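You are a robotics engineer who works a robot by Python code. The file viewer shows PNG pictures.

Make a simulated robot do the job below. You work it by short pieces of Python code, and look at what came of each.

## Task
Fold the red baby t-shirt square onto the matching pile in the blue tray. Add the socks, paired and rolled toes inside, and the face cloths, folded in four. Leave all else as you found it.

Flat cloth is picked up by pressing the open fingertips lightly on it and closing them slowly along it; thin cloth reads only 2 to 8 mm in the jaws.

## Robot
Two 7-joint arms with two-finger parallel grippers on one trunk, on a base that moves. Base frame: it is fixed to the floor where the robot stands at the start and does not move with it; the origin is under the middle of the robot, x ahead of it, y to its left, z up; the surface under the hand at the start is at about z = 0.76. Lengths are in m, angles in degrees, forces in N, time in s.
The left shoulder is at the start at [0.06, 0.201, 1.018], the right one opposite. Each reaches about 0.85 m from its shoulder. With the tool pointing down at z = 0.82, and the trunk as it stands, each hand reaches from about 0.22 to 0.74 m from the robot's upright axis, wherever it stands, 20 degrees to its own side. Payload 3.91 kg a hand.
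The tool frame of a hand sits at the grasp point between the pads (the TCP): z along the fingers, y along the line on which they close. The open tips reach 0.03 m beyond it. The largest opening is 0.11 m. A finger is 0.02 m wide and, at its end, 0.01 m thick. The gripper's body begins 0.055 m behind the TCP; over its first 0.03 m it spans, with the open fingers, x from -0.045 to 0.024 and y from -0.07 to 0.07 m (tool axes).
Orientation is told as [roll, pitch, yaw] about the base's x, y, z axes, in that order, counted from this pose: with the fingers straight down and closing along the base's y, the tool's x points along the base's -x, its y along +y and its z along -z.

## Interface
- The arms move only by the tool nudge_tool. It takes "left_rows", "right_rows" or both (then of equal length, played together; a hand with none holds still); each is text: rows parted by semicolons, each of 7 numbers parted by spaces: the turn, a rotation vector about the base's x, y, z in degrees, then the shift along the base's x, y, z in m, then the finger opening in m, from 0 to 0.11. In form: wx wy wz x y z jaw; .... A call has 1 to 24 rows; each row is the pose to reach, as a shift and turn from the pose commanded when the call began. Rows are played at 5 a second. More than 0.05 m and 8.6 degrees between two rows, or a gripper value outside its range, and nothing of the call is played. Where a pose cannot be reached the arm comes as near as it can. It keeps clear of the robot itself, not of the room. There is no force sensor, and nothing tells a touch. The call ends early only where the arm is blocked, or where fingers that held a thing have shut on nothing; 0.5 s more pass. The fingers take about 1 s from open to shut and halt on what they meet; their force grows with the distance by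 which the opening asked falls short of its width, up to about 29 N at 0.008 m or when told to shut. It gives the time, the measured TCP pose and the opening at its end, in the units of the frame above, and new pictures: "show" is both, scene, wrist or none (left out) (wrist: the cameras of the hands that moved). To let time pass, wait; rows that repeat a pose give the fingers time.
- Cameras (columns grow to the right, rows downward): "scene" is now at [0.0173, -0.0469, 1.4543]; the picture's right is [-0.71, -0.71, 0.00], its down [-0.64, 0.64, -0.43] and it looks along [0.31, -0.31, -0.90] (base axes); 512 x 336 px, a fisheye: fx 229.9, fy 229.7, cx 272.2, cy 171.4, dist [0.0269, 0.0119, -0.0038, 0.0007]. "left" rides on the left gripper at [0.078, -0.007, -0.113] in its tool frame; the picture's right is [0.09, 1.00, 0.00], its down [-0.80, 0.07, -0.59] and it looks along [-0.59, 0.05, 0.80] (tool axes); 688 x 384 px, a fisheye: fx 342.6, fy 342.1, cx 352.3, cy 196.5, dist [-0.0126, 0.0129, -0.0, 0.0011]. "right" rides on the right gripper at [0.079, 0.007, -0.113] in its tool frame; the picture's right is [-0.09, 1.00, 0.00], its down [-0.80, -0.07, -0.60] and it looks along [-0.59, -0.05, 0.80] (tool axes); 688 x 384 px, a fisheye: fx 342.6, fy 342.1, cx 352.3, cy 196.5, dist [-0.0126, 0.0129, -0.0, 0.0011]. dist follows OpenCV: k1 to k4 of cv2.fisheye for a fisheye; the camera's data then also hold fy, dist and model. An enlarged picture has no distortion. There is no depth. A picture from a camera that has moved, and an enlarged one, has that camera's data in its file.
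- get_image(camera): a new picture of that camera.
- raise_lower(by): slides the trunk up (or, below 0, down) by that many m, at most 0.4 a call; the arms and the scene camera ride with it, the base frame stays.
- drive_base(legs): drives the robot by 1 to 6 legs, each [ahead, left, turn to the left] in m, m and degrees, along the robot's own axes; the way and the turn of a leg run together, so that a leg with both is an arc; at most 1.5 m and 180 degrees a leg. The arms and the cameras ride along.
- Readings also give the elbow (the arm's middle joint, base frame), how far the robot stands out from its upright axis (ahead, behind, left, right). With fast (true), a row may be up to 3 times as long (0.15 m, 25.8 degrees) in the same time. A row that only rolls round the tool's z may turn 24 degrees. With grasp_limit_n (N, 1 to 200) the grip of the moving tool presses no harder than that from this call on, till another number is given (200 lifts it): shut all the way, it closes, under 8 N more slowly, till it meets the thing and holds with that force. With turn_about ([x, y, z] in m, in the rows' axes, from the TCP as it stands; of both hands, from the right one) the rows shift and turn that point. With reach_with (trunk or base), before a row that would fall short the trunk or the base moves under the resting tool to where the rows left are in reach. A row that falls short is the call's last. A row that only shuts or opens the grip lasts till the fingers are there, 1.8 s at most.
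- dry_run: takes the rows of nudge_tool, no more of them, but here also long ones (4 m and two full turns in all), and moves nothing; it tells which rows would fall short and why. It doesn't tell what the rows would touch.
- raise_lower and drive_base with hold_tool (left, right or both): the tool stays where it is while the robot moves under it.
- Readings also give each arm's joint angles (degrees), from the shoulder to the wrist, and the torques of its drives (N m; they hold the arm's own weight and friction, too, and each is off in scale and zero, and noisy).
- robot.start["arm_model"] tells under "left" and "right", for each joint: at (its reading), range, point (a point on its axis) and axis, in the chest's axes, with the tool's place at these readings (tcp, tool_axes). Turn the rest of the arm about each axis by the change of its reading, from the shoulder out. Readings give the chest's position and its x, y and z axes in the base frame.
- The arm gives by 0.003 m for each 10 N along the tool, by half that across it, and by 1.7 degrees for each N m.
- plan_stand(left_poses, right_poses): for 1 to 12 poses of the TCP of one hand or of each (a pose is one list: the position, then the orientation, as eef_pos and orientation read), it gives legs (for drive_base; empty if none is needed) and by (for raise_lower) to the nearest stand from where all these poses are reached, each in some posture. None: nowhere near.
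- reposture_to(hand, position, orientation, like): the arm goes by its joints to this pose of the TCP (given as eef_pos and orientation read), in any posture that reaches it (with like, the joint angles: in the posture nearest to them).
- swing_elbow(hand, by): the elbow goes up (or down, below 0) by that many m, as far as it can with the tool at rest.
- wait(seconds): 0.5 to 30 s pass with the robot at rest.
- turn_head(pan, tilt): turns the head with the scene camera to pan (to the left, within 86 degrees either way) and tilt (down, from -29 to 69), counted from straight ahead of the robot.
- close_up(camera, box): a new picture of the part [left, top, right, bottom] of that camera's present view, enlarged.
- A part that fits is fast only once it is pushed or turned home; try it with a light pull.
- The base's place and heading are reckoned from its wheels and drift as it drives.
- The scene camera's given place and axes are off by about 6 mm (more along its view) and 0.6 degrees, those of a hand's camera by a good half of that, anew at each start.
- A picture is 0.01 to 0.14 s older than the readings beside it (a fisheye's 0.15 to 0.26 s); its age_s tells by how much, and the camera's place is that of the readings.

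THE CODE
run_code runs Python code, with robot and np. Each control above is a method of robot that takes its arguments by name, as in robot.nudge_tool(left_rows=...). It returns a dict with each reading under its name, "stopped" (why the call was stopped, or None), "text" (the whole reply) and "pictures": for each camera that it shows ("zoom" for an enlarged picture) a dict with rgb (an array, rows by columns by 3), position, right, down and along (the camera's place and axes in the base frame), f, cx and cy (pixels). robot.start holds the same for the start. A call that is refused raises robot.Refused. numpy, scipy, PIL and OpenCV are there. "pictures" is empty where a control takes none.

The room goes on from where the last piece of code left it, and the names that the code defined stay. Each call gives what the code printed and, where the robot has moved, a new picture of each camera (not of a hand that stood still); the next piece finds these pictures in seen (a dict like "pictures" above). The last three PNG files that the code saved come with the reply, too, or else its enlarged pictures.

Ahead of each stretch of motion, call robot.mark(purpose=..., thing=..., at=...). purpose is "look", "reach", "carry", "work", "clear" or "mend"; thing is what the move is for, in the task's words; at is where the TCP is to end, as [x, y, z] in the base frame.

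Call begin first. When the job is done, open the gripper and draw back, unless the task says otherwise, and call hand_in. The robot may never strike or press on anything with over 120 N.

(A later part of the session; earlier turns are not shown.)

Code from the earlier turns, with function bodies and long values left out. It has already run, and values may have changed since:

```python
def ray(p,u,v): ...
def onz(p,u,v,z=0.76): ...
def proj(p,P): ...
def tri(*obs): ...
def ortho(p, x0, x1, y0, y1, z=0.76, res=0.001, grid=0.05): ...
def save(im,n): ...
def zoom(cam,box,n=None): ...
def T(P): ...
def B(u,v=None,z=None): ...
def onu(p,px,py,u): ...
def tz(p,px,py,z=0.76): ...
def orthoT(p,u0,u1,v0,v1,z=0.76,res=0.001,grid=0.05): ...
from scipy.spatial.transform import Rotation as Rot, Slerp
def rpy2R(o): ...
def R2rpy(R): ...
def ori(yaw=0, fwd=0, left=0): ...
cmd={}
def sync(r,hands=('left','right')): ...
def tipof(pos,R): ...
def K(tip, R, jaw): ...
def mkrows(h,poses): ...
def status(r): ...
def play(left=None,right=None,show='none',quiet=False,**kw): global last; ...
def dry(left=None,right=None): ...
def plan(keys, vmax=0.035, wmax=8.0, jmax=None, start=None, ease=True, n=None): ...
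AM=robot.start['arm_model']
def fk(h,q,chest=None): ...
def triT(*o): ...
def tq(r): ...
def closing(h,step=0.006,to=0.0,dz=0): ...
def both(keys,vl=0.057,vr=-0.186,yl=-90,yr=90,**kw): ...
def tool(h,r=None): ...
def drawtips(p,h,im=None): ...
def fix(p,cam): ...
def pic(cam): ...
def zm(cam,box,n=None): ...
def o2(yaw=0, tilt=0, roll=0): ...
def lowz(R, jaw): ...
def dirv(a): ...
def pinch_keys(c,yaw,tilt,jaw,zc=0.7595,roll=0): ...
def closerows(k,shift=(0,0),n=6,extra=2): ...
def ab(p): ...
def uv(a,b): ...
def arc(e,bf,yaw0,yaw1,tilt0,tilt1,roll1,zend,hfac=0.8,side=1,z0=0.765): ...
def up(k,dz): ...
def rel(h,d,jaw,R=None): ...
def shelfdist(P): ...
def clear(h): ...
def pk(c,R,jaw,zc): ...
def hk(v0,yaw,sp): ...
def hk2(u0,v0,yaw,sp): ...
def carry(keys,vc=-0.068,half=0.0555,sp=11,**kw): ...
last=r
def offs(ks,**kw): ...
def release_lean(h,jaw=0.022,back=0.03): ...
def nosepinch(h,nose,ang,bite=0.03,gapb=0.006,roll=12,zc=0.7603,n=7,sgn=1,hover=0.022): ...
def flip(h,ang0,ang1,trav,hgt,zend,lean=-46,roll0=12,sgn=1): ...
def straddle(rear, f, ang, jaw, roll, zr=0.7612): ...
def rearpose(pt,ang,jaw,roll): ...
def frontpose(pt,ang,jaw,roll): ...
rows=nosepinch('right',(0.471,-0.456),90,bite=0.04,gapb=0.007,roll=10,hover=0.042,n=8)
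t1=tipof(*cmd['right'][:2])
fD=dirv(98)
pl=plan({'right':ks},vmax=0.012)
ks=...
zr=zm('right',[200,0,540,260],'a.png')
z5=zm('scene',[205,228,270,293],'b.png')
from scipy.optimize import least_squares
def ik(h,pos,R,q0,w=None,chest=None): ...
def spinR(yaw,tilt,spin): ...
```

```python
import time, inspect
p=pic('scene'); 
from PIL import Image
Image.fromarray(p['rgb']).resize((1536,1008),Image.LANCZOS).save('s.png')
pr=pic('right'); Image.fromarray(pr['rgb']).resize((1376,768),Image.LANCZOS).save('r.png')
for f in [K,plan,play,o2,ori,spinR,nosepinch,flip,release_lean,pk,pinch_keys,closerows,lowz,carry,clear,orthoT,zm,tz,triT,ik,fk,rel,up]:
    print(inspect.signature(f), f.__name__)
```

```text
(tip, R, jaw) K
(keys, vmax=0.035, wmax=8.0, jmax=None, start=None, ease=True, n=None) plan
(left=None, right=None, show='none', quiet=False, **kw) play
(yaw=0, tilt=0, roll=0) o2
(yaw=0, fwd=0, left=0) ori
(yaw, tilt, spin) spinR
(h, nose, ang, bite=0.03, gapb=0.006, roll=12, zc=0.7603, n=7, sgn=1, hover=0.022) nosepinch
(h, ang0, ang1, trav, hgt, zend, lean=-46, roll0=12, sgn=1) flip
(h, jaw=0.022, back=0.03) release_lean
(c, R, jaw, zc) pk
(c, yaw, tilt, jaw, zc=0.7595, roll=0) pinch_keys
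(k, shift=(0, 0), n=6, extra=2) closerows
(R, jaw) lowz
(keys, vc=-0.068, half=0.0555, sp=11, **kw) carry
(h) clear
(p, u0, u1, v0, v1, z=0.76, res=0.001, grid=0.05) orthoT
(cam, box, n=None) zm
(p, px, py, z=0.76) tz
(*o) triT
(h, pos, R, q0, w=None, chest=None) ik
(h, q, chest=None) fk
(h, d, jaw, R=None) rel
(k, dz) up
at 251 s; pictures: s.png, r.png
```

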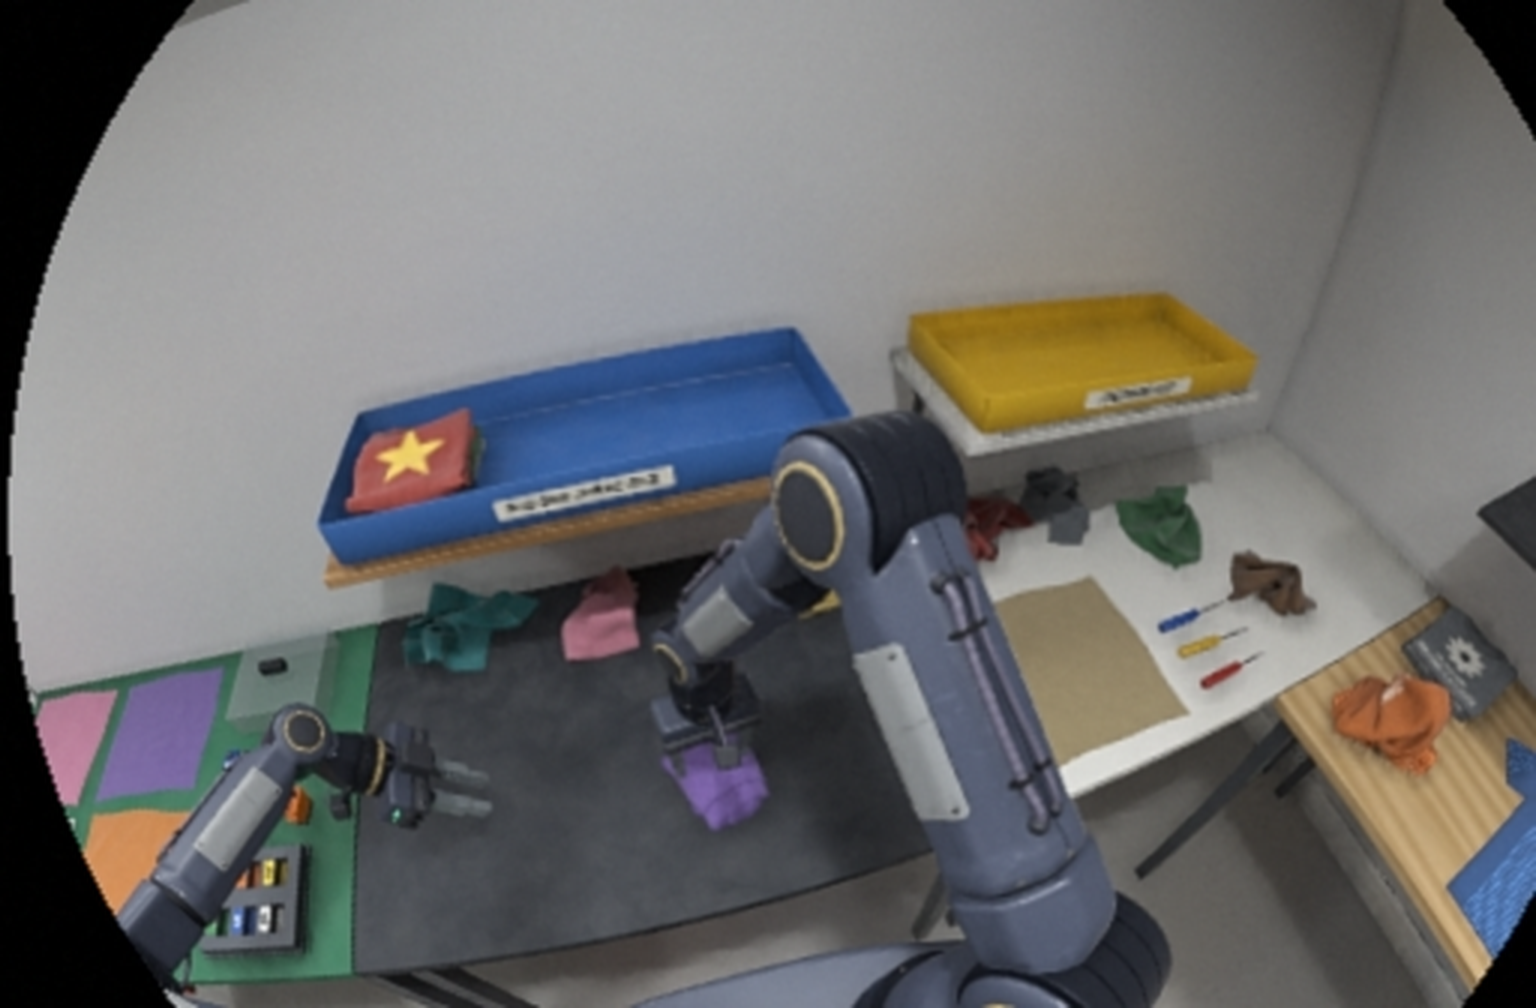

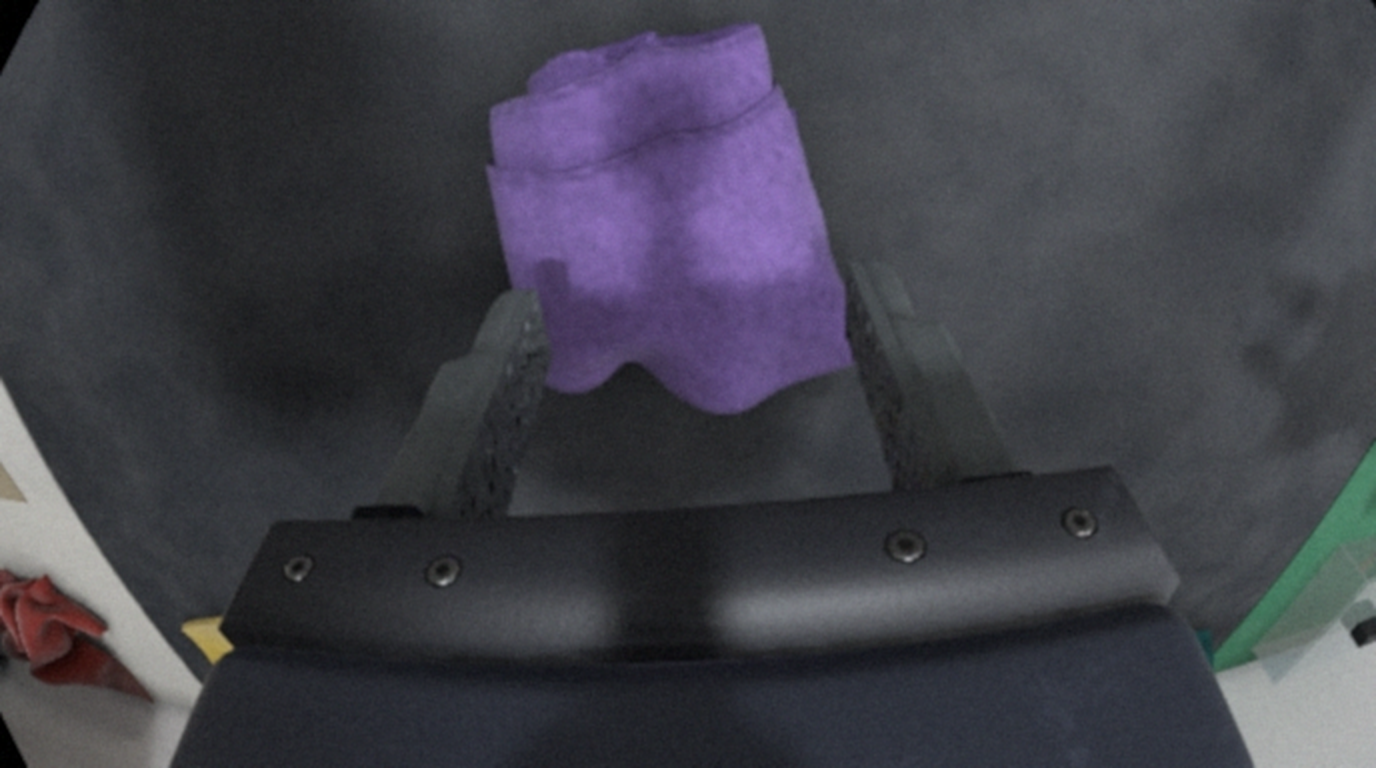

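```python
a=zm('scene',[205,228,270,293],'a.png')
pl=pic('left'); Image.fromarray(pl['rgb']).resize((1376,768),Image.LANCZOS).save('l.png')
print(last.keys())
print(last['text'][:3000])
```

```text
dict_keys(['stopped', 'text', 'time_s', 'left_eef_pos', 'left_orientation', 'left_finger_gap', 'left_joint angles', 'left_joint torques', 'left_elbow', 'right_eef_pos', 'right_orientation', 'right_finger_gap', 'right_joint angles', 'right_joint torques', 'right_elbow', "right joints allow a turn about the tool's z of", 'trunk travel left (down, up)', 'robot x, y, heading', 'stands out', 'chest position', 'chest axes', 'head pan, tilt', 'pictures'])
time_s: 251.2
left_eef_pos: [0.4466, -0.1157, 0.8925]
left_orientation: [-4.5, -41.9, -92.8]
left_finger_gap: 0.03
left_joint angles: [68.2, 75.0, 69.7, 90.9, -51.2, 64.9, -76.5]
left_joint torques: [-3.52, -16.71, 6.37, 0.48, 0.5, -0.01, -0.09]
left_elbow: [0.211, 0.183, 1.116]
right_eef_pos: [0.3936, -0.4072, 0.8699]
right_orientation: [3.8, 0.1, -1.6]
right_finger_gap: 0.0702
right_joint angles: [-22.7, 59.5, -8.0, 96.2, -16.2, 31.3, 24.5]
right_joint torques: [-4.43, -22.38, 1.89, -2.43, 0.06, 0.01, 0.03]
right_elbow: [0.241, -0.503, 1.337]
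right joints allow a turn about the tool's z of: [210.0, -230.0]
trunk travel left (down, up): [-0.582, 0.008]
robot x, y, heading: [-0.0543, -0.2946, -10.0]
stands out: [0.52, 0.29, 0.58, 0.29]
chest position: [-0.0534, -0.2934, 1.1372]
chest axes: [[0.9853, -0.1711, -0.0021], [0.1711, 0.9853, -0.0013], [0.0023, 0.0009, 1.0]]
head pan, tilt: [-17.9, 42.0]
at 251 s; pictures: a.png, l.png
```

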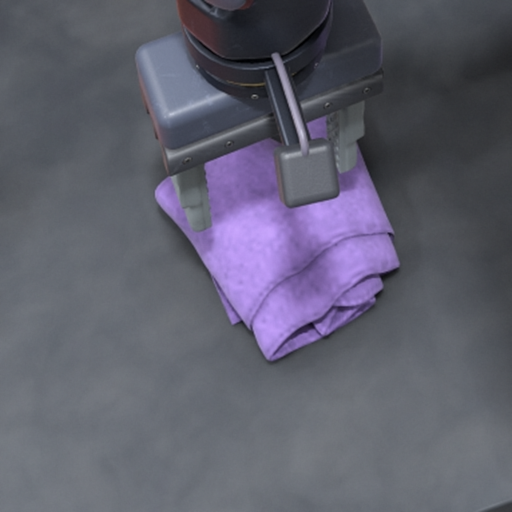

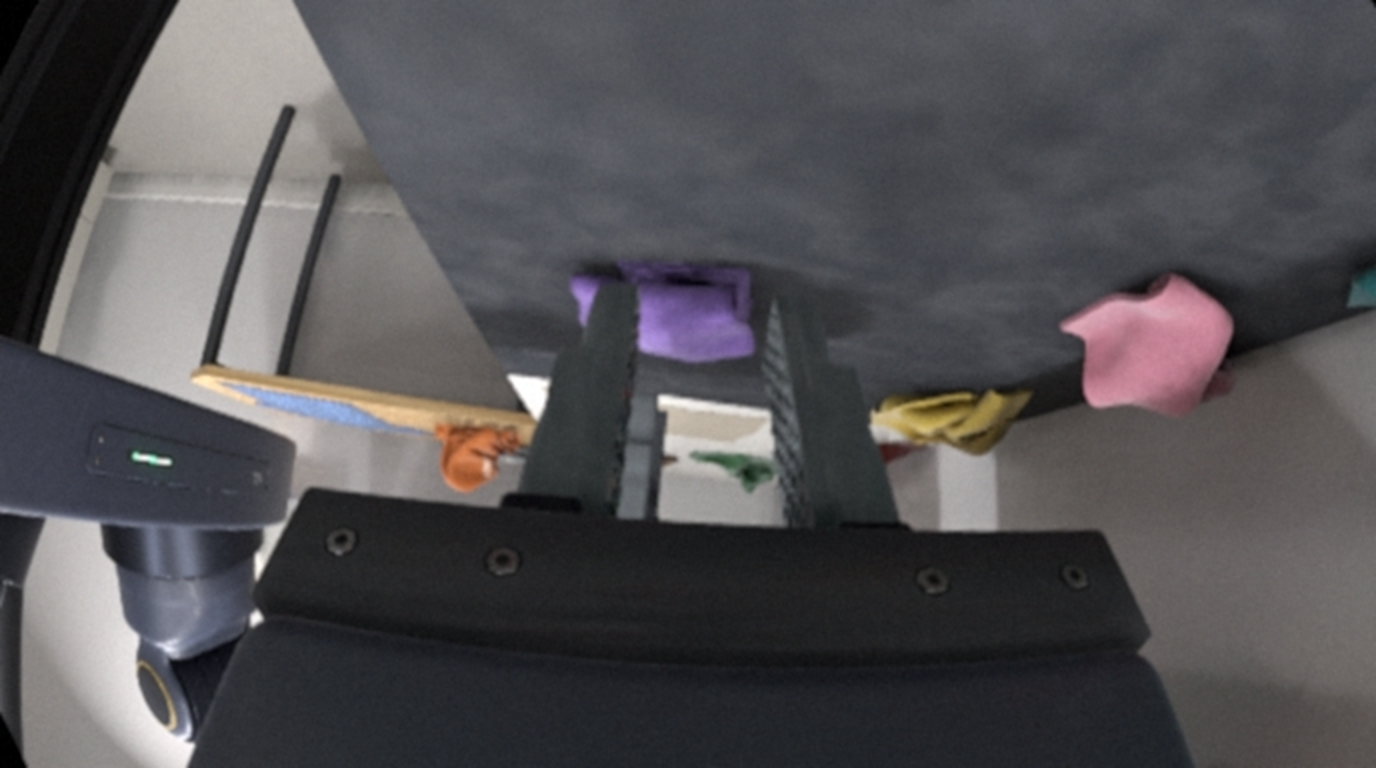

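```python
a=zm('left',[270,110,400,200],'a.png')
b=zm('right',[230,0,440,215],'b.png')
```

```text
at 251 s; pictures: a.png, b.png
```

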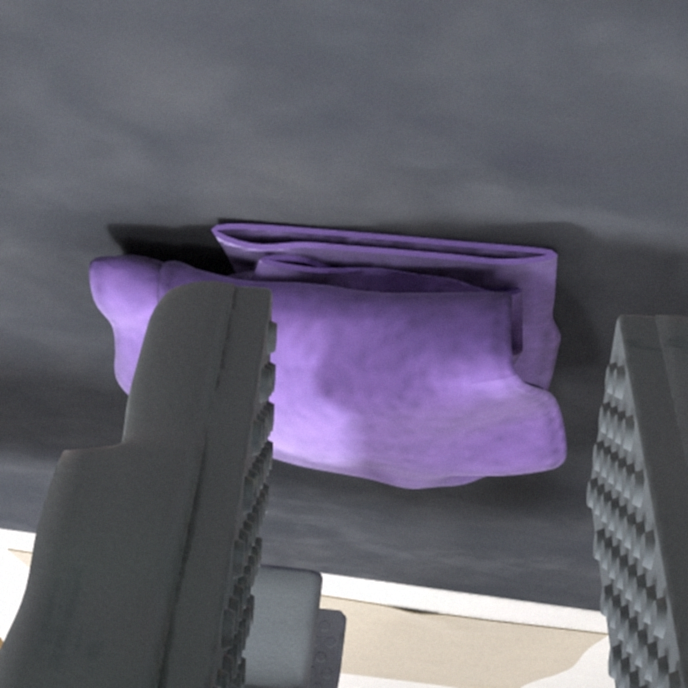

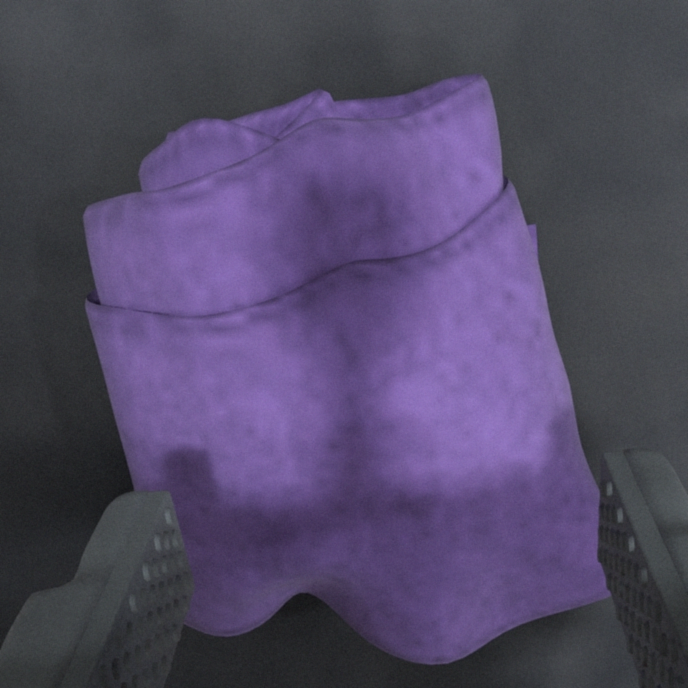

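```python
for h in ('left','right'):
    print(h,AM[h]['range'])
    pts,t,R=fk(h,last[h+'_joint angles']);print(T(pts).round(3))
def sweep(h,poses,q0,step=1):
    q=np.array(q0,float)
    for i,k in enumerate(poses):
        q,e=ik(h,k[0],k[1],q)
        if i%step==0 or i==len(poses)-1:
            pts,_,_=fk(h,q);print(i,q.astype(int).tolist(),e,'elbow',T(pts[3]).round(2).tolist(),'wr',T(pts[5]).round(2).tolist())
    return q
# right: lift with yaw -82, then to the mandrel pose
ks=[K((0.456,-0.335,0.78),o2(8,0,0),0.05),K((0.45,-0.32,1.0),o2(-40,0,0),0.05),K((0.45,-0.32,1.15),o2(-82,0,0),0.05)]
q=sweep('right',plan({'right':ks})['right'],last['right_joint angles'],4)
for sp in (-170,-90,0,90,180):
  for tl in (90,115):
    k=K((0.42,-0.30,1.28),spinR(90,tl,sp),0.04)
    print(tl,sp,ik('right',k[0],k[1],[30,60,60,90,-30,60,0]))
```

```text
left [[-129.0, 129.0], [-84.0, 118.0], [-147.0, 147.0], [2.0, 152.0], [-164.0, 164.0], [-115.0, 115.0], [-172.0, 172.0]]
[[ 0.056 -0.152  0.986]
 [ 0.056 -0.096  1.137]
 [ 0.093 -0.002  1.13 ]
 [ 0.178  0.218  1.114]
 [ 0.268  0.18   1.092]
 [ 0.458  0.099  1.045]
 [ 0.458  0.052  0.993]]
right [[-129.0, 129.0], [-84.0, 118.0], [-147.0, 147.0], [2.0, 152.0], [-164.0, 164.0], [-115.0, 115.0], [-172.0, 172.0]]
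[[ 0.055 -0.444  0.987]
 [ 0.054 -0.499  1.138]
 [ 0.135 -0.485  1.198]
 [ 0.323 -0.453  1.337]
 [ 0.366 -0.419  1.253]
 [ 0.457 -0.349  1.075]
 [ 0.457 -0.344  1.006]]
0 [-23, 63, -9, 95, -17, 29, 25] 0.0 elbow [0.33, -0.44, 1.32] wr [0.46, -0.34, 1.05]
4 [-31, 62, -16, 95, -9, 32, 41] 0.0 elbow [0.31, -0.41, 1.34] wr [0.45, -0.33, 1.07]
8 [-44, 44, -24, 94, -2, 54, 66] 0.0 elbow [0.22, -0.43, 1.42] wr [0.45, -0.32, 1.24]
12 [-53, 37, -33, 84, 1, 72, 94] 0.0 elbow [0.18, -0.44, 1.45] wr [0.45, -0.32, 1.35]
14 [-55, 36, -36, 80, 2, 78, 105] 0.0 elbow [0.17, -0.44, 1.45] wr [0.45, -0.32, 1.38]
90 -170 (array([ 49.,  38.,  73., 106.,  43.,  49.,  87.]), np.float64(0.0))
115 -170 (array([ 51.,  66.,  80., 111.,  49.,  41.,  67.]), np.float64(0.0))
90 -90 (array([  43.,   91.,  120.,  106.,  -52.,   55., -118.]), np.float64(0.0))
115 -90 (array([  50.,   60.,   74.,  111., -122.,  -47.,  -39.]), np.float64(0.0))
90 0 (array([ 48.,  80., 110., 106., -35.,  46., -40.]), np.float64(0.0))
115 0 (array([ 47., 105., 112., 111., -37.,  36., -52.]), np.float64(0.0))
90 90 (array([ 52.,  61.,  95., 106.,   1.,  40.,  21.]), np.float64(0.0))
115 90 (array([ 51.,  90.,  99., 111.,  -1.,  30.,   8.]), np.float64(0.0))
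90 180 (array([ 50.,  40.,  76., 106.,  40.,  48.,  79.]), np.float64(0.0))
115 180 (array([ 52.,  69.,  82., 111.,  45.,  39.,  60.]), np.float64(0.0))
at 251 s; pictures: none, as the robot has not moved
```

```python
for n,p_ in dict(nose_near=(85,215),nose_mid=(130,480),nose_far=(190,625),front_near=(487,78),front_mid=(560,340),front_far=(608,595),cuff=(536,228)).items():
    print(n,[tz(b,*p_,z).round(3).tolist() for z in (.768,.785)])
print('cuffs',[tz(a,*p_,.766).round(3).tolist() for p_ in ((215,230),(556,255))],[tz(a,*p_,.773).round(3).tolist() for p_ in ((258,262),(520,292))])
ks=[K((0.40,-0.15,0.92),spinR(-90,70,0),0.05),K((0.40,-0.30,0.92),spinR(-90,88,0),0.05),K((0.38,-0.28,1.45),spinR(-90,90,0),0.0),K((0.30,-0.28,1.15),spinR(-90,90,0),0.0),K((0.42,-0.28,0.98),spinR(-90,90,30),0.0),K((0.52,-0.28,1.1),spinR(-90,90,120),0.0),K((0.42,-0.28,1.22),spinR(-90,90,200),0.0),K((0.34,-0.28,1.14),spinR(-90,90,230),0.0)]
q=sweep('left',plan({'left':ks})['left'],last['left_joint angles'],5)
```

```text
nose_near [[0.424, -0.395, 0.768], [0.421, -0.391, 0.785]]
nose_mid [[0.486, -0.393, 0.768], [0.477, -0.389, 0.785]]
nose_far [[0.53, -0.382, 0.768], [0.518, -0.379, 0.785]]
front_near [[0.395, -0.313, 0.768], [0.394, -0.315, 0.785]]
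front_mid [[0.447, -0.29, 0.768], [0.442, -0.294, 0.785]]
front_far [[0.519, -0.265, 0.768], [0.508, -0.271, 0.785]]
cuff [[0.423, -0.299, 0.768], [0.419, -0.302, 0.785]]
cuffs [[0.426, -0.291, 0.766], [0.503, -0.273, 0.766]] [[0.437, -0.289, 0.773], [0.497, -0.281, 0.773]]
0 [70, 76, 71, 93, -49, 65, -77] 0.0 elbow [0.17, 0.22, 1.11] wr [0.45, 0.1, 1.04]
5 [74, 96, 73, 105, -42, 55, -84] 0.0 elbow [0.15, 0.19, 0.99] wr [0.4, 0.01, 0.97]
10 [69, 107, 72, 106, -41, 46, -85] 0.0 elbow [0.17, 0.15, 0.94] wr [0.4, -0.06, 0.95]
15 [61, 86, 91, 117, -30, 39, -63] 0.0 elbow [0.22, 0.19, 1.06] wr [0.39, -0.06, 1.14]
20 [51, 61, 113, 102, -16, 44, -42] 0.0 elbow [0.24, 0.18, 1.21] wr [0.39, -0.05, 1.37]
25 [48, 53, 118, 93, -13, 48, -36] 0.0 elbow [0.24, 0.16, 1.26] wr [0.37, -0.05, 1.45]
30 [63, 69, 113, 124, -19, 35, -44] 0.0 elbow [0.2, 0.21, 1.15] wr [0.32, -0.05, 1.28]
35 [74, 92, 87, 132, -38, 37, -69] 0.0 elbow [0.15, 0.2, 1.01] wr [0.31, -0.05, 1.1]
40 [68, 112, 83, 104, -47, 55, -108] 0.0 elbow [0.17, 0.13, 0.92] wr [0.42, -0.05, 0.98]
45 [58, 114, 97, 94, -51, 62, -138] 0.0 elbow [0.22, 0.1, 0.92] wr [0.48, -0.04, 1.02]
50 [48, 112, 108, 88, -54, 66, -167] 0.0 elbow [0.27, 0.08, 0.94] wr [0.52, -0.05, 1.07]
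55 [36, 118, 134, 97, -79, 80, -172] 33.9 elbow [0.3, 0.01, 0.93] wr [0.48, -0.05, 1.17]
60 [41, 107, 128, 119, -90, 65, -172] 77.2 elbow [0.3, 0.07, 0.97] wr [0.37, -0.07, 1.24]
65 [63, 58, 81, 120, -160, -37, -139] 0.0 elbow [0.19, 0.21, 1.22] wr [0.37, -0.04, 1.18]
67 [67, 63, 78, 127, -164, -33, -154] 0.0 elbow [0.17, 0.22, 1.19] wr [0.34, -0.04, 1.14]
at 251 s; pictures: none, as the robot has not moved
```

```python
robot.mark(purpose='mend',thing='socks: lift the loose roll to wind it tighter',at=B(0.458,-0.339,0.80).tolist())
R_=o2(12,0,6)
ks=[K((0.457,-0.339,0.815),R_,0.11),K((0.458,-0.339,0.772),R_,0.11)]
rows=plan({'right':ks},vmax=[0.012,0.012],jmax=0.014)['right']
rows+=plan({'right':[K((0.458,-0.337,0.7755),o2(12,0,6),0.06),K((0.458,-0.335,0.776),o2(12,0,4),0.016)]},start={'right':rows[-1]},jmax=0.012,ease=False)['right']
rows+=[rows[-1]]
r=play(right=rows)
a=zm('right',[200,0,480,230],'a.png');b=zm('scene',[200,222,275,297],'b.png')
```

```text
t=255.5 stopped=None
 left tip [ 0.4598 -0.0595  0.8702] err [-0.3  0.5  0.2] rot 0.2 gap 0.0300 elbow [0.18 0.22 1.12] q [ 68  75  70  91 -51  65 -76]
 right tip [ 0.4587 -0.3344  0.7763] err [0.8 0.7 0.3] rot 0.1 gap 0.0198 elbow [ 0.35 -0.44  1.29] q [-20  69  -8  92 -18  26  21]
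at 256 s; pictures: scene, right, a.png, b.png
```

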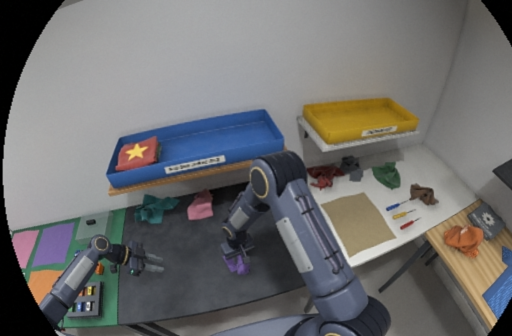

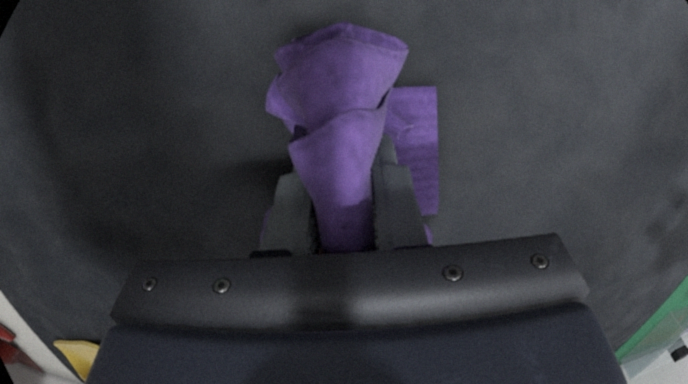

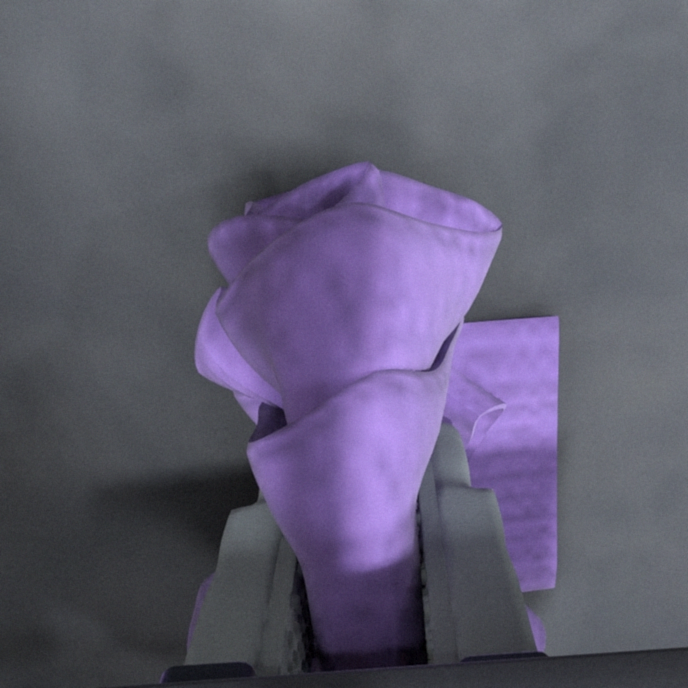

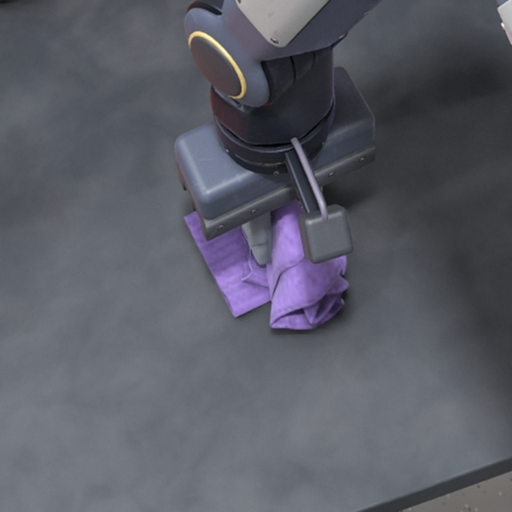

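```python
robot.mark(purpose='mend',thing='socks: let the cuffs hang for the left hand',at=B(0.43,-0.30,1.04).tolist())
pl=plan({'right':[K((0.455,-0.333,0.85),o2(0,0,0),0.014),K((0.43,-0.30,1.04),o2(-90,0,0),0.014)],
         'left':[K((0.45,-0.08,0.90),spinR(-88,55,0),0.035),K((0.42,-0.18,0.945),spinR(-90,86,0),0.055)]},vmax=[0.018,0.035])
dry(**pl)
r=play(**pl)
ps=pic('scene');print(proj(ps,B(0.43,-0.30,0.98)))
```

```text
every row is in reach
t=259.7 stopped=None
 left tip [ 0.4199 -0.1794  0.9448] err [-0.2  0.6 -0.3] rot 0.3 gap 0.0552 elbow [0.14 0.19 0.98] q [ 76  99  78  97 -33  64 -91]
 right tip [ 0.4302 -0.299   1.04  ] err [0.3 1.1 0. ] rot 0.2 gap 0.0184 elbow [ 0.18 -0.4   1.43] q [-58  44 -39  93   9  60 111]
[223.1823 243.7976]
at 260 s; pictures: scene, right, left
```

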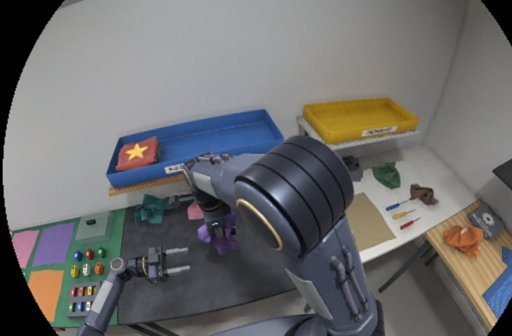

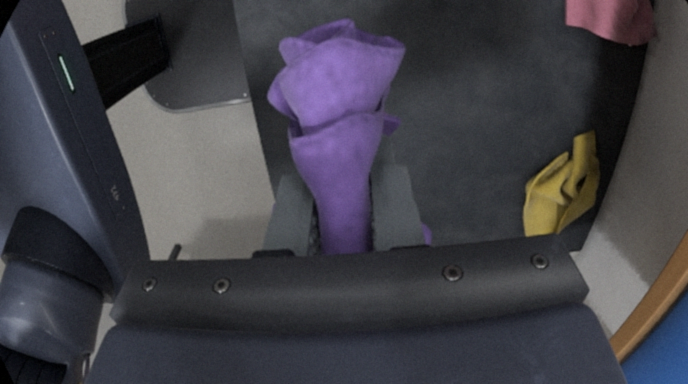

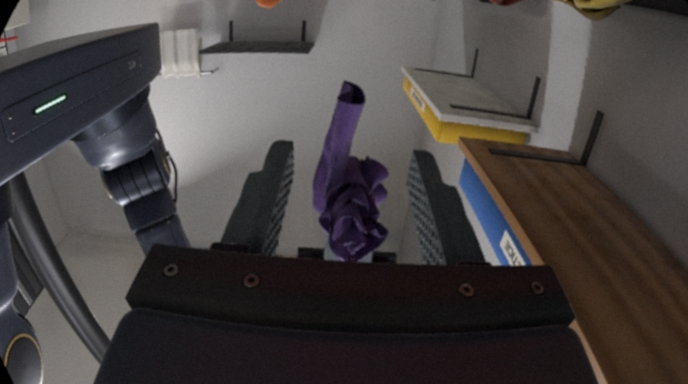

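```python
a=zm('left',[260,70,450,270],'a.png');b=zm('scene',[190,205,255,270],'b.png');c=zm('right',[240,0,460,230],'c.png')
```

```text
at 262 s; pictures: a.png, b.png, c.png
```

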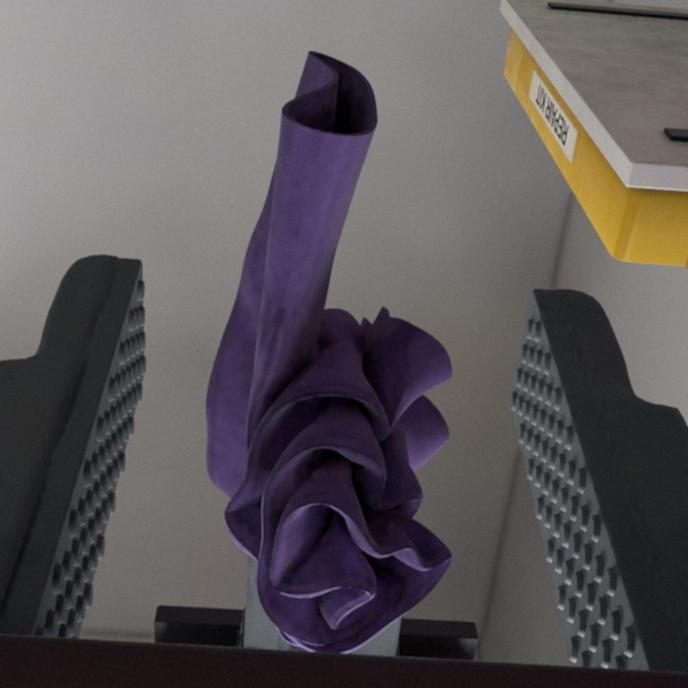

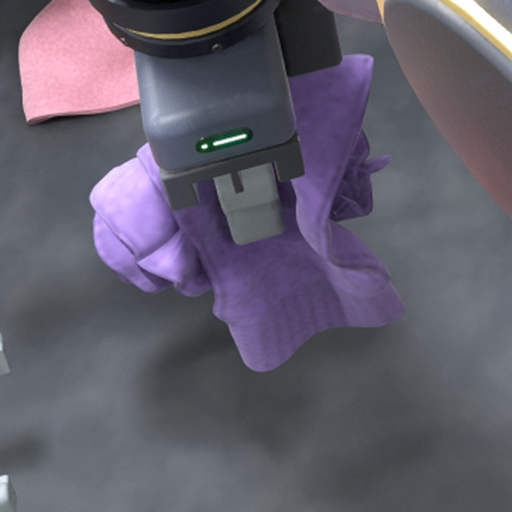

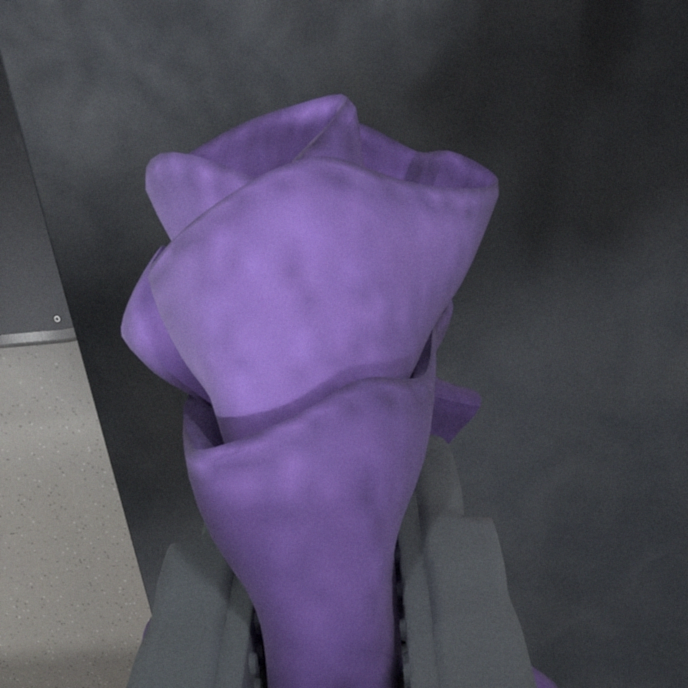

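```python
a=zm('left',[300,145,410,265])
im=a['rgb'].astype(float)/255
im=np.clip((im*1.9)**0.85,0,1)
Image.fromarray((im[::-1,::-1]*255).astype(np.uint8)).resize((1100,1100),Image.LANCZOS).save('a.png')
```

```text
at 262 s; pictures: a.png
```

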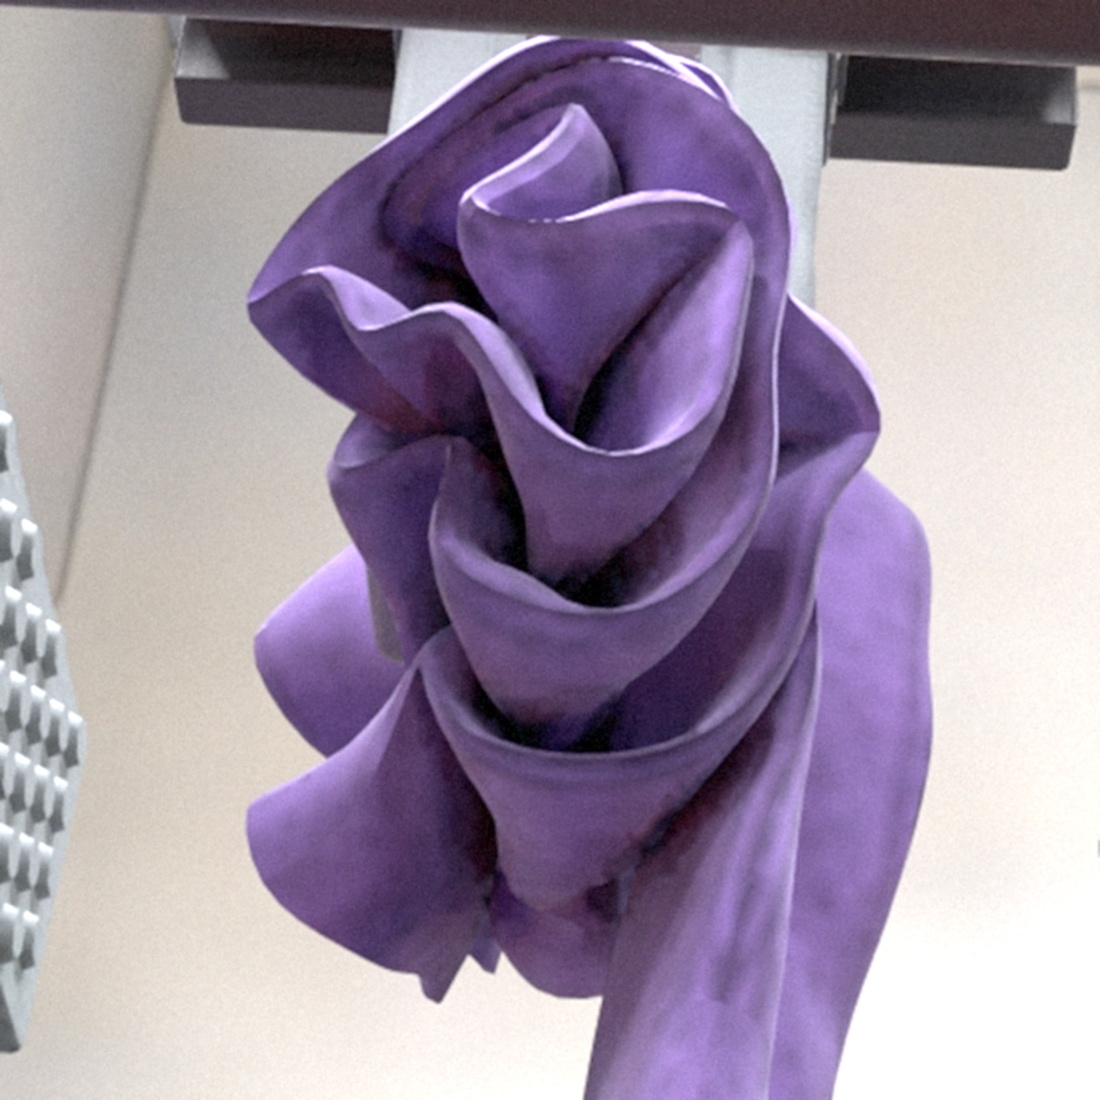

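```python
def bodypts(k):
    p,R,j=k;pts=[]
    for x in (-.045,.024):
        for y in np.linspace(-.07,.07,8):
            for z in (-.055,-.07,-.085,-.11): pts.append([x,y,z])
    for x in (.06,.10):
        for y in (-.025,.025):
            for z in (-.10,-.135): pts.append([x,y,z])
    for a_ in np.linspace(0,6.28,12):
        for z in (-.12,-.15,-.18,-.21): pts.append([.045*np.cos(a_),.045*np.sin(a_),z])
    return T(p+np.array(pts)@R.T)
def traydist(k):
    P=bodypts(k)
    def boxd(lo,hi): return np.linalg.norm(np.maximum(np.maximum(np.array(lo)-P,P-np.array(hi)),0),axis=1).min()
    return dict(front=boxd((.645,-.575,1.1),(.66,.04,1.17)).round(3),right=boxd((.645,-.575,1.1),(.89,-.56,1.17)).round(3),back=boxd((.875,-.6,1.1),(.9,.04,1.17)).round(3),floor=(P[:,2].min()-1.105).round(3),wall=(0.895-P[:,0].max()).round(3))
for u,t in ((0.73,15),(0.75,25),(0.78,30),(0.79,35),(0.80,40),(0.82,45)):
    k=K((u,-0.47,1.122),ori(-90,t,0),0.02)
    print(u,t,ik('right',k[0],k[1],last['right_joint angles']),traydist(k))
r=dry(right=[K((0.5,-0.42,1.3),ori(-90,30,0),0.014),K((0.80,-0.47,1.25),ori(-90,45,0),0.014),K((0.82,-0.47,1.21),ori(-90,45,0),0.014),K((0.79,-0.47,1.122),ori(-90,35,0),0.014)])
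print(triT((zm('left',[260,70,450,270]),283,112),(b,262,368)))
```

```text
0.73 15 (array([-10.,  72., -35.,   2.,  13.,  93.,  92.]), np.float64(0.8)) {'front': np.float64(0.017), 'right': np.float64(0.048), 'back': np.float64(0.112), 'floor': np.float64(0.081), 'wall': np.float64(0.119)}
0.75 25 (array([-18.,  62., -36.,  29.,  12.,  68.,  90.]), np.float64(0.0)) {'front': np.float64(0.0), 'right': np.float64(0.045), 'back': np.float64(0.114), 'floor': np.float64(0.064), 'wall': np.float64(0.117)}
0.78 30 (array([-15.,  66., -36.,  22.,  12.,  66.,  90.]), np.float64(0.0)) {'front': np.float64(0.01), 'right': np.float64(0.045), 'back': np.float64(0.098), 'floor': np.float64(0.056), 'wall': np.float64(0.097)}
0.79 35 (array([-17.,  64., -36.,  30.,  12.,  56.,  89.]), np.float64(0.0)) {'front': np.float64(0.009), 'right': np.float64(0.045), 'back': np.float64(0.098), 'floor': np.float64(0.046), 'wall': np.float64(0.096)}
0.8 40 (array([-18.,  62., -36.,  36.,  12.,  47.,  89.]), np.float64(0.0)) {'front': np.float64(0.012), 'right': np.float64(0.045), 'back': np.float64(0.098), 'floor': np.float64(0.037), 'wall': np.float64(0.096)}
0.82 45 (array([-17.,  64., -35.,  35.,  12.,  41.,  89.]), np.float64(0.0)) {'front': np.float64(0.012), 'right': np.float64(0.045), 'back': np.float64(0.09), 'floor': np.float64(0.028), 'wall': np.float64(0.086)}
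every row is in reach
(array([ 0.4114, -0.2866,  0.9443]), [0.0021, 0.0021])
at 262 s; pictures: scene, 395_zoom.png
```

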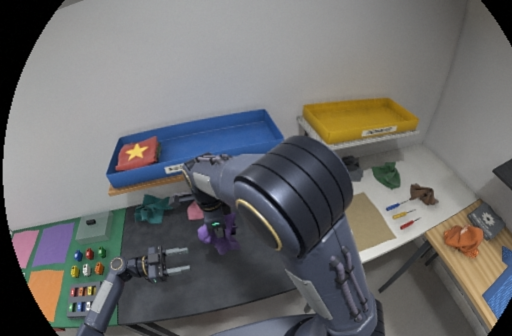

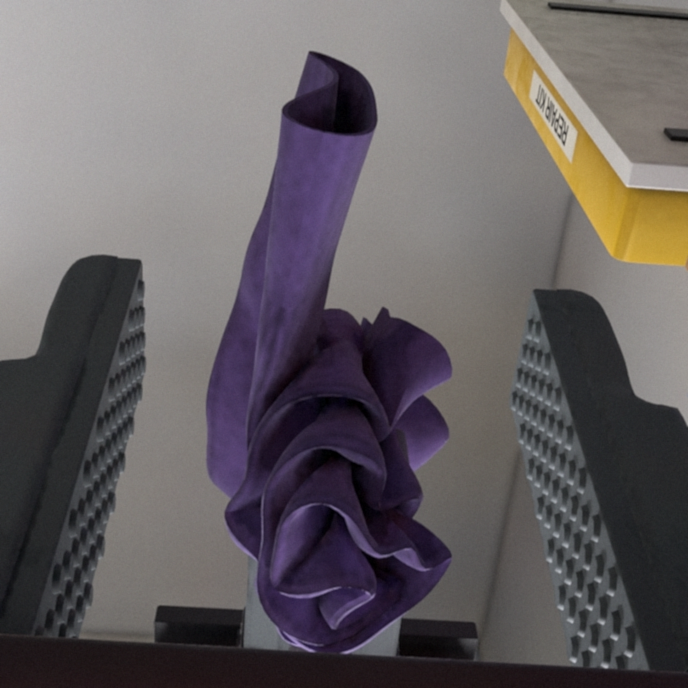

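```python
_bp=bodypts
def bodypts(k):
    p,R,j=k
    br=np.array([[x,y,z] for x in (.03,.045,.06) for y in (-.012,.012) for z in (-.115,-.14)])
    return np.r_[_bp(k),T(p+br@R.T)]
sock_keys=[K((0.47,-0.34,1.20),o2(-55,14,0),0.014),K((0.60,-0.385,1.295),o2(-12,36,0),0.014),K((0.72,-0.395,1.275),o2(0,44,0),0.014),K((0.748,-0.405,1.205),o2(0,36,0),0.014),K((0.75,-0.455,1.155),o2(0,29,-4),0.014),K((0.75,-0.505,1.131),o2(0,25,-16),0.014)]
for k in sock_keys[2:]: print(ik('right',k[0],k[1],[-20,60,-20,40,10,60,10]),traydist(k))
pl=plan({'right':sock_keys},vmax=[0.035,0.035,0.03,0.018,0.015,0.012]);print(len(pl['right']))
r=dry(**pl)
```

```text
(array([-35.,  46., -33.,  46.,  -5.,  54.,  13.]), np.float64(0.0)) {'front': np.float64(0.149), 'right': np.float64(0.177), 'back': np.float64(0.268), 'floor': np.float64(0.194), 'wall': np.float64(0.202)}
(array([-27.,  55., -30.,  35.,  -1.,  61.,   9.]), np.float64(0.0)) {'front': np.float64(0.092), 'right': np.float64(0.124), 'back': np.float64(0.192), 'floor': np.float64(0.146), 'wall': np.float64(0.161)}
(array([-21.,  59., -30.,  31.,  -1.,  66.,   6.]), np.float64(0.0)) {'front': np.float64(0.053), 'right': np.float64(0.066), 'back': np.float64(0.146), 'floor': np.float64(0.108), 'wall': np.float64(0.144)}
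(array([-19.,  65., -36.,  25.,  -6.,  72.,   8.]), np.float64(0.0)) {'front': np.float64(0.041), 'right': np.float64(0.044), 'back': np.float64(0.116), 'floor': np.float64(0.072), 'wall': np.float64(0.131)}
30
every row is in reach
at 262 s; pictures: scene
```

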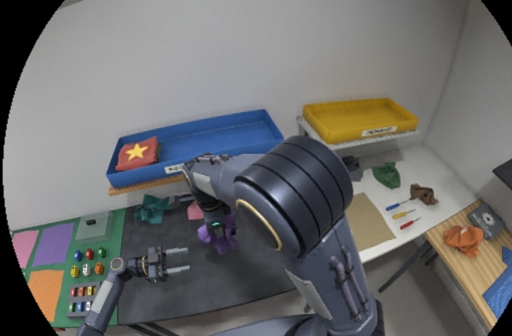

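```python
robot.mark(purpose='carry',thing='rolled socks to the blue tray',at=B(0.75,-0.505,1.15).tolist())
pr=plan({'right':sock_keys[:4]},vmax=[0.035,0.035,0.03,0.018])['right']
pL=plan({'left':[K((0.46,-0.13,0.92),ori(-55,15,-45),0.05),K((0.56,-0.09,0.875),o2(0,30,0),0.04)]})['left']
print(len(pr),len(pL))
dry(left=pL+[pL[-1]]*(len(pr)-len(pL)),right=pr)
r=play(left=pL,right=pr)
print(clear('left'),clear('right'))
a=zm('right',[180,0,560,300],'a.png')
```

```text
21 15
every row is in reach
t=266.9 stopped=None
 left tip [ 0.5598 -0.0899  0.8754] err [-0.2  0.1  0.4] rot 0.2 gap 0.0402 elbow [ 0.31 -0.1   1.36] q [-16  51 -27 107 -16  -5  15]
 right tip [ 0.7485 -0.4041  1.2046] err [ 0.4  0.8 -0.5] rot 0.2 gap 0.0178 elbow [ 0.3  -0.47  1.36] q [-24  54 -19  36 -12  60  13]
0.188 0.224
at 267 s; pictures: scene, right, left, a.png
```

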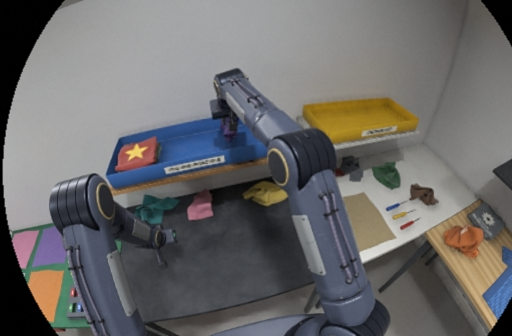

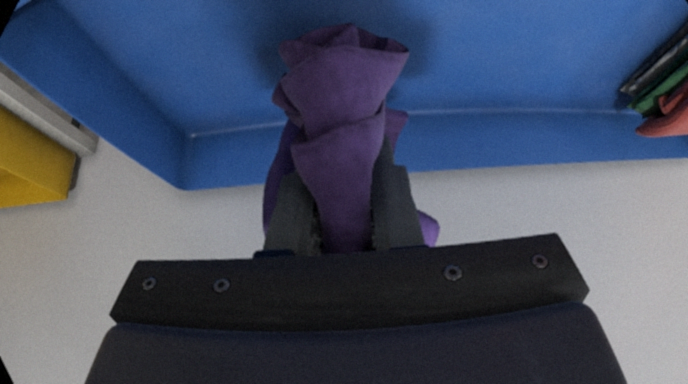

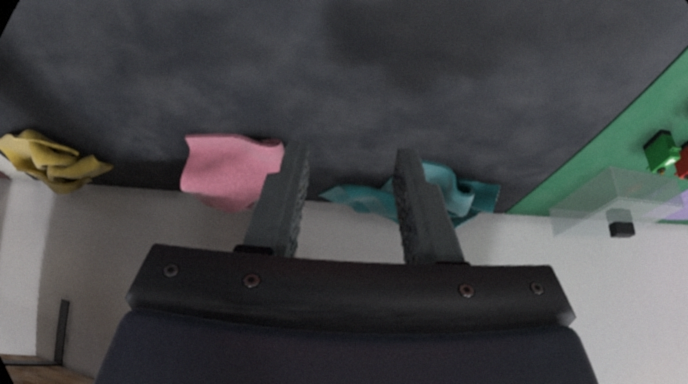

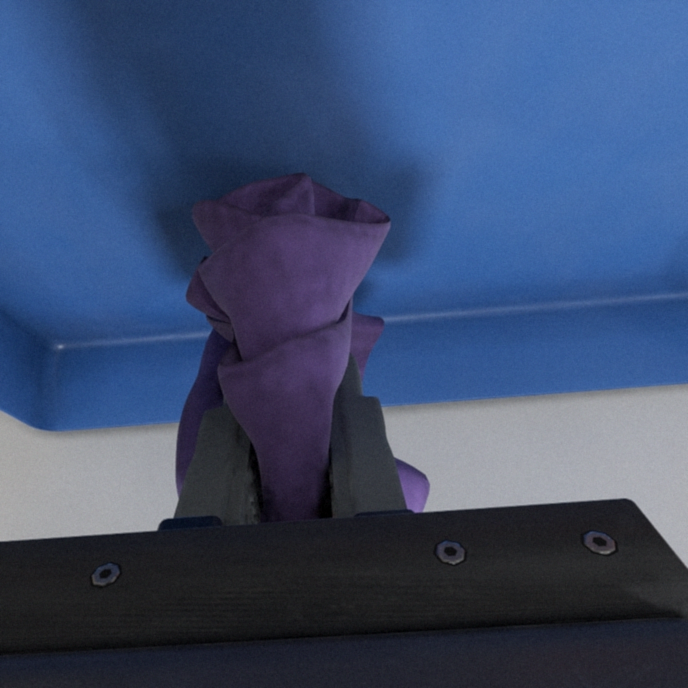

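```python
pr_=pic('right')
print('floor corner',tz(a,60,347,1.105),'rim corner',tz(a,38,430,1.168),'wall foot',tz(pr_,130,75,1.105),tz(pr_,75,12,1.105),'rim',tz(pr_,5,45,1.168))
b=zm('scene',[200,95,262,157],'b.png')
```

```text
floor corner [ 0.8818 -0.5714  1.105 ] rim corner [ 0.872  -0.5734  1.168 ] wall foot [ 0.7695 -0.575   1.105 ] [ 0.6933 -0.5726  1.105 ] rim [ 0.6555 -0.5582  1.168 ]
at 267 s; pictures: b.png
```

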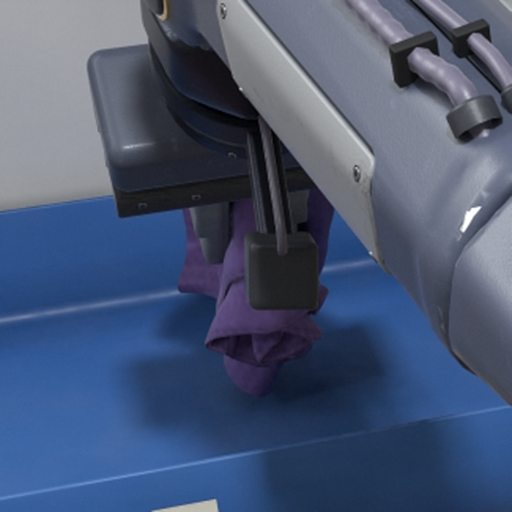

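```python
robot.mark(purpose='carry',thing='rolled socks onto the tray floor',at=B(0.74,-0.525,1.155).tolist())
ks=[K((0.75,-0.435,1.178),o2(0,32,-2),0.014),K((0.75,-0.48,1.15),o2(0,28,-8),0.014),K((0.75,-0.527,1.131),o2(0,25,-18),0.014)]
for k in ks: print(traydist(k))
pl=plan({'right':ks},vmax=0.014)
r=play(**pl)
a=zm('right',[180,0,560,300],'a.png');b=zm('scene',[225,100,287,162],'b.png')
```

```text
{'front': np.float64(0.07), 'right': np.float64(0.09), 'back': np.float64(0.166), 'floor': np.float64(0.129), 'wall': np.float64(0.151)}
{'front': np.float64(0.048), 'right': np.float64(0.056), 'back': np.float64(0.138), 'floor': np.float64(0.099), 'wall': np.float64(0.14)}
{'front': np.float64(0.041), 'right': np.float64(0.04), 'back': np.float64(0.114), 'floor': np.float64(0.07), 'wall': np.float64(0.129)}
t=270.1 stopped=None
 left tip [ 0.5596 -0.09    0.8755] err [-0.4  0.1  0.5] rot 0.2 gap 0.0402 elbow [ 0.31 -0.1   1.36] q [-16  51 -27 107 -16  -6  15]
 right tip [ 0.7502 -0.5258  1.1319] err [0.1 1.3 0.8] rot 0.4 gap 0.0178 elbow [ 0.34 -0.47  1.31] q [-17  63 -26  27 -18  71  11]
at 271 s; pictures: scene, right, a.png, b.png
```

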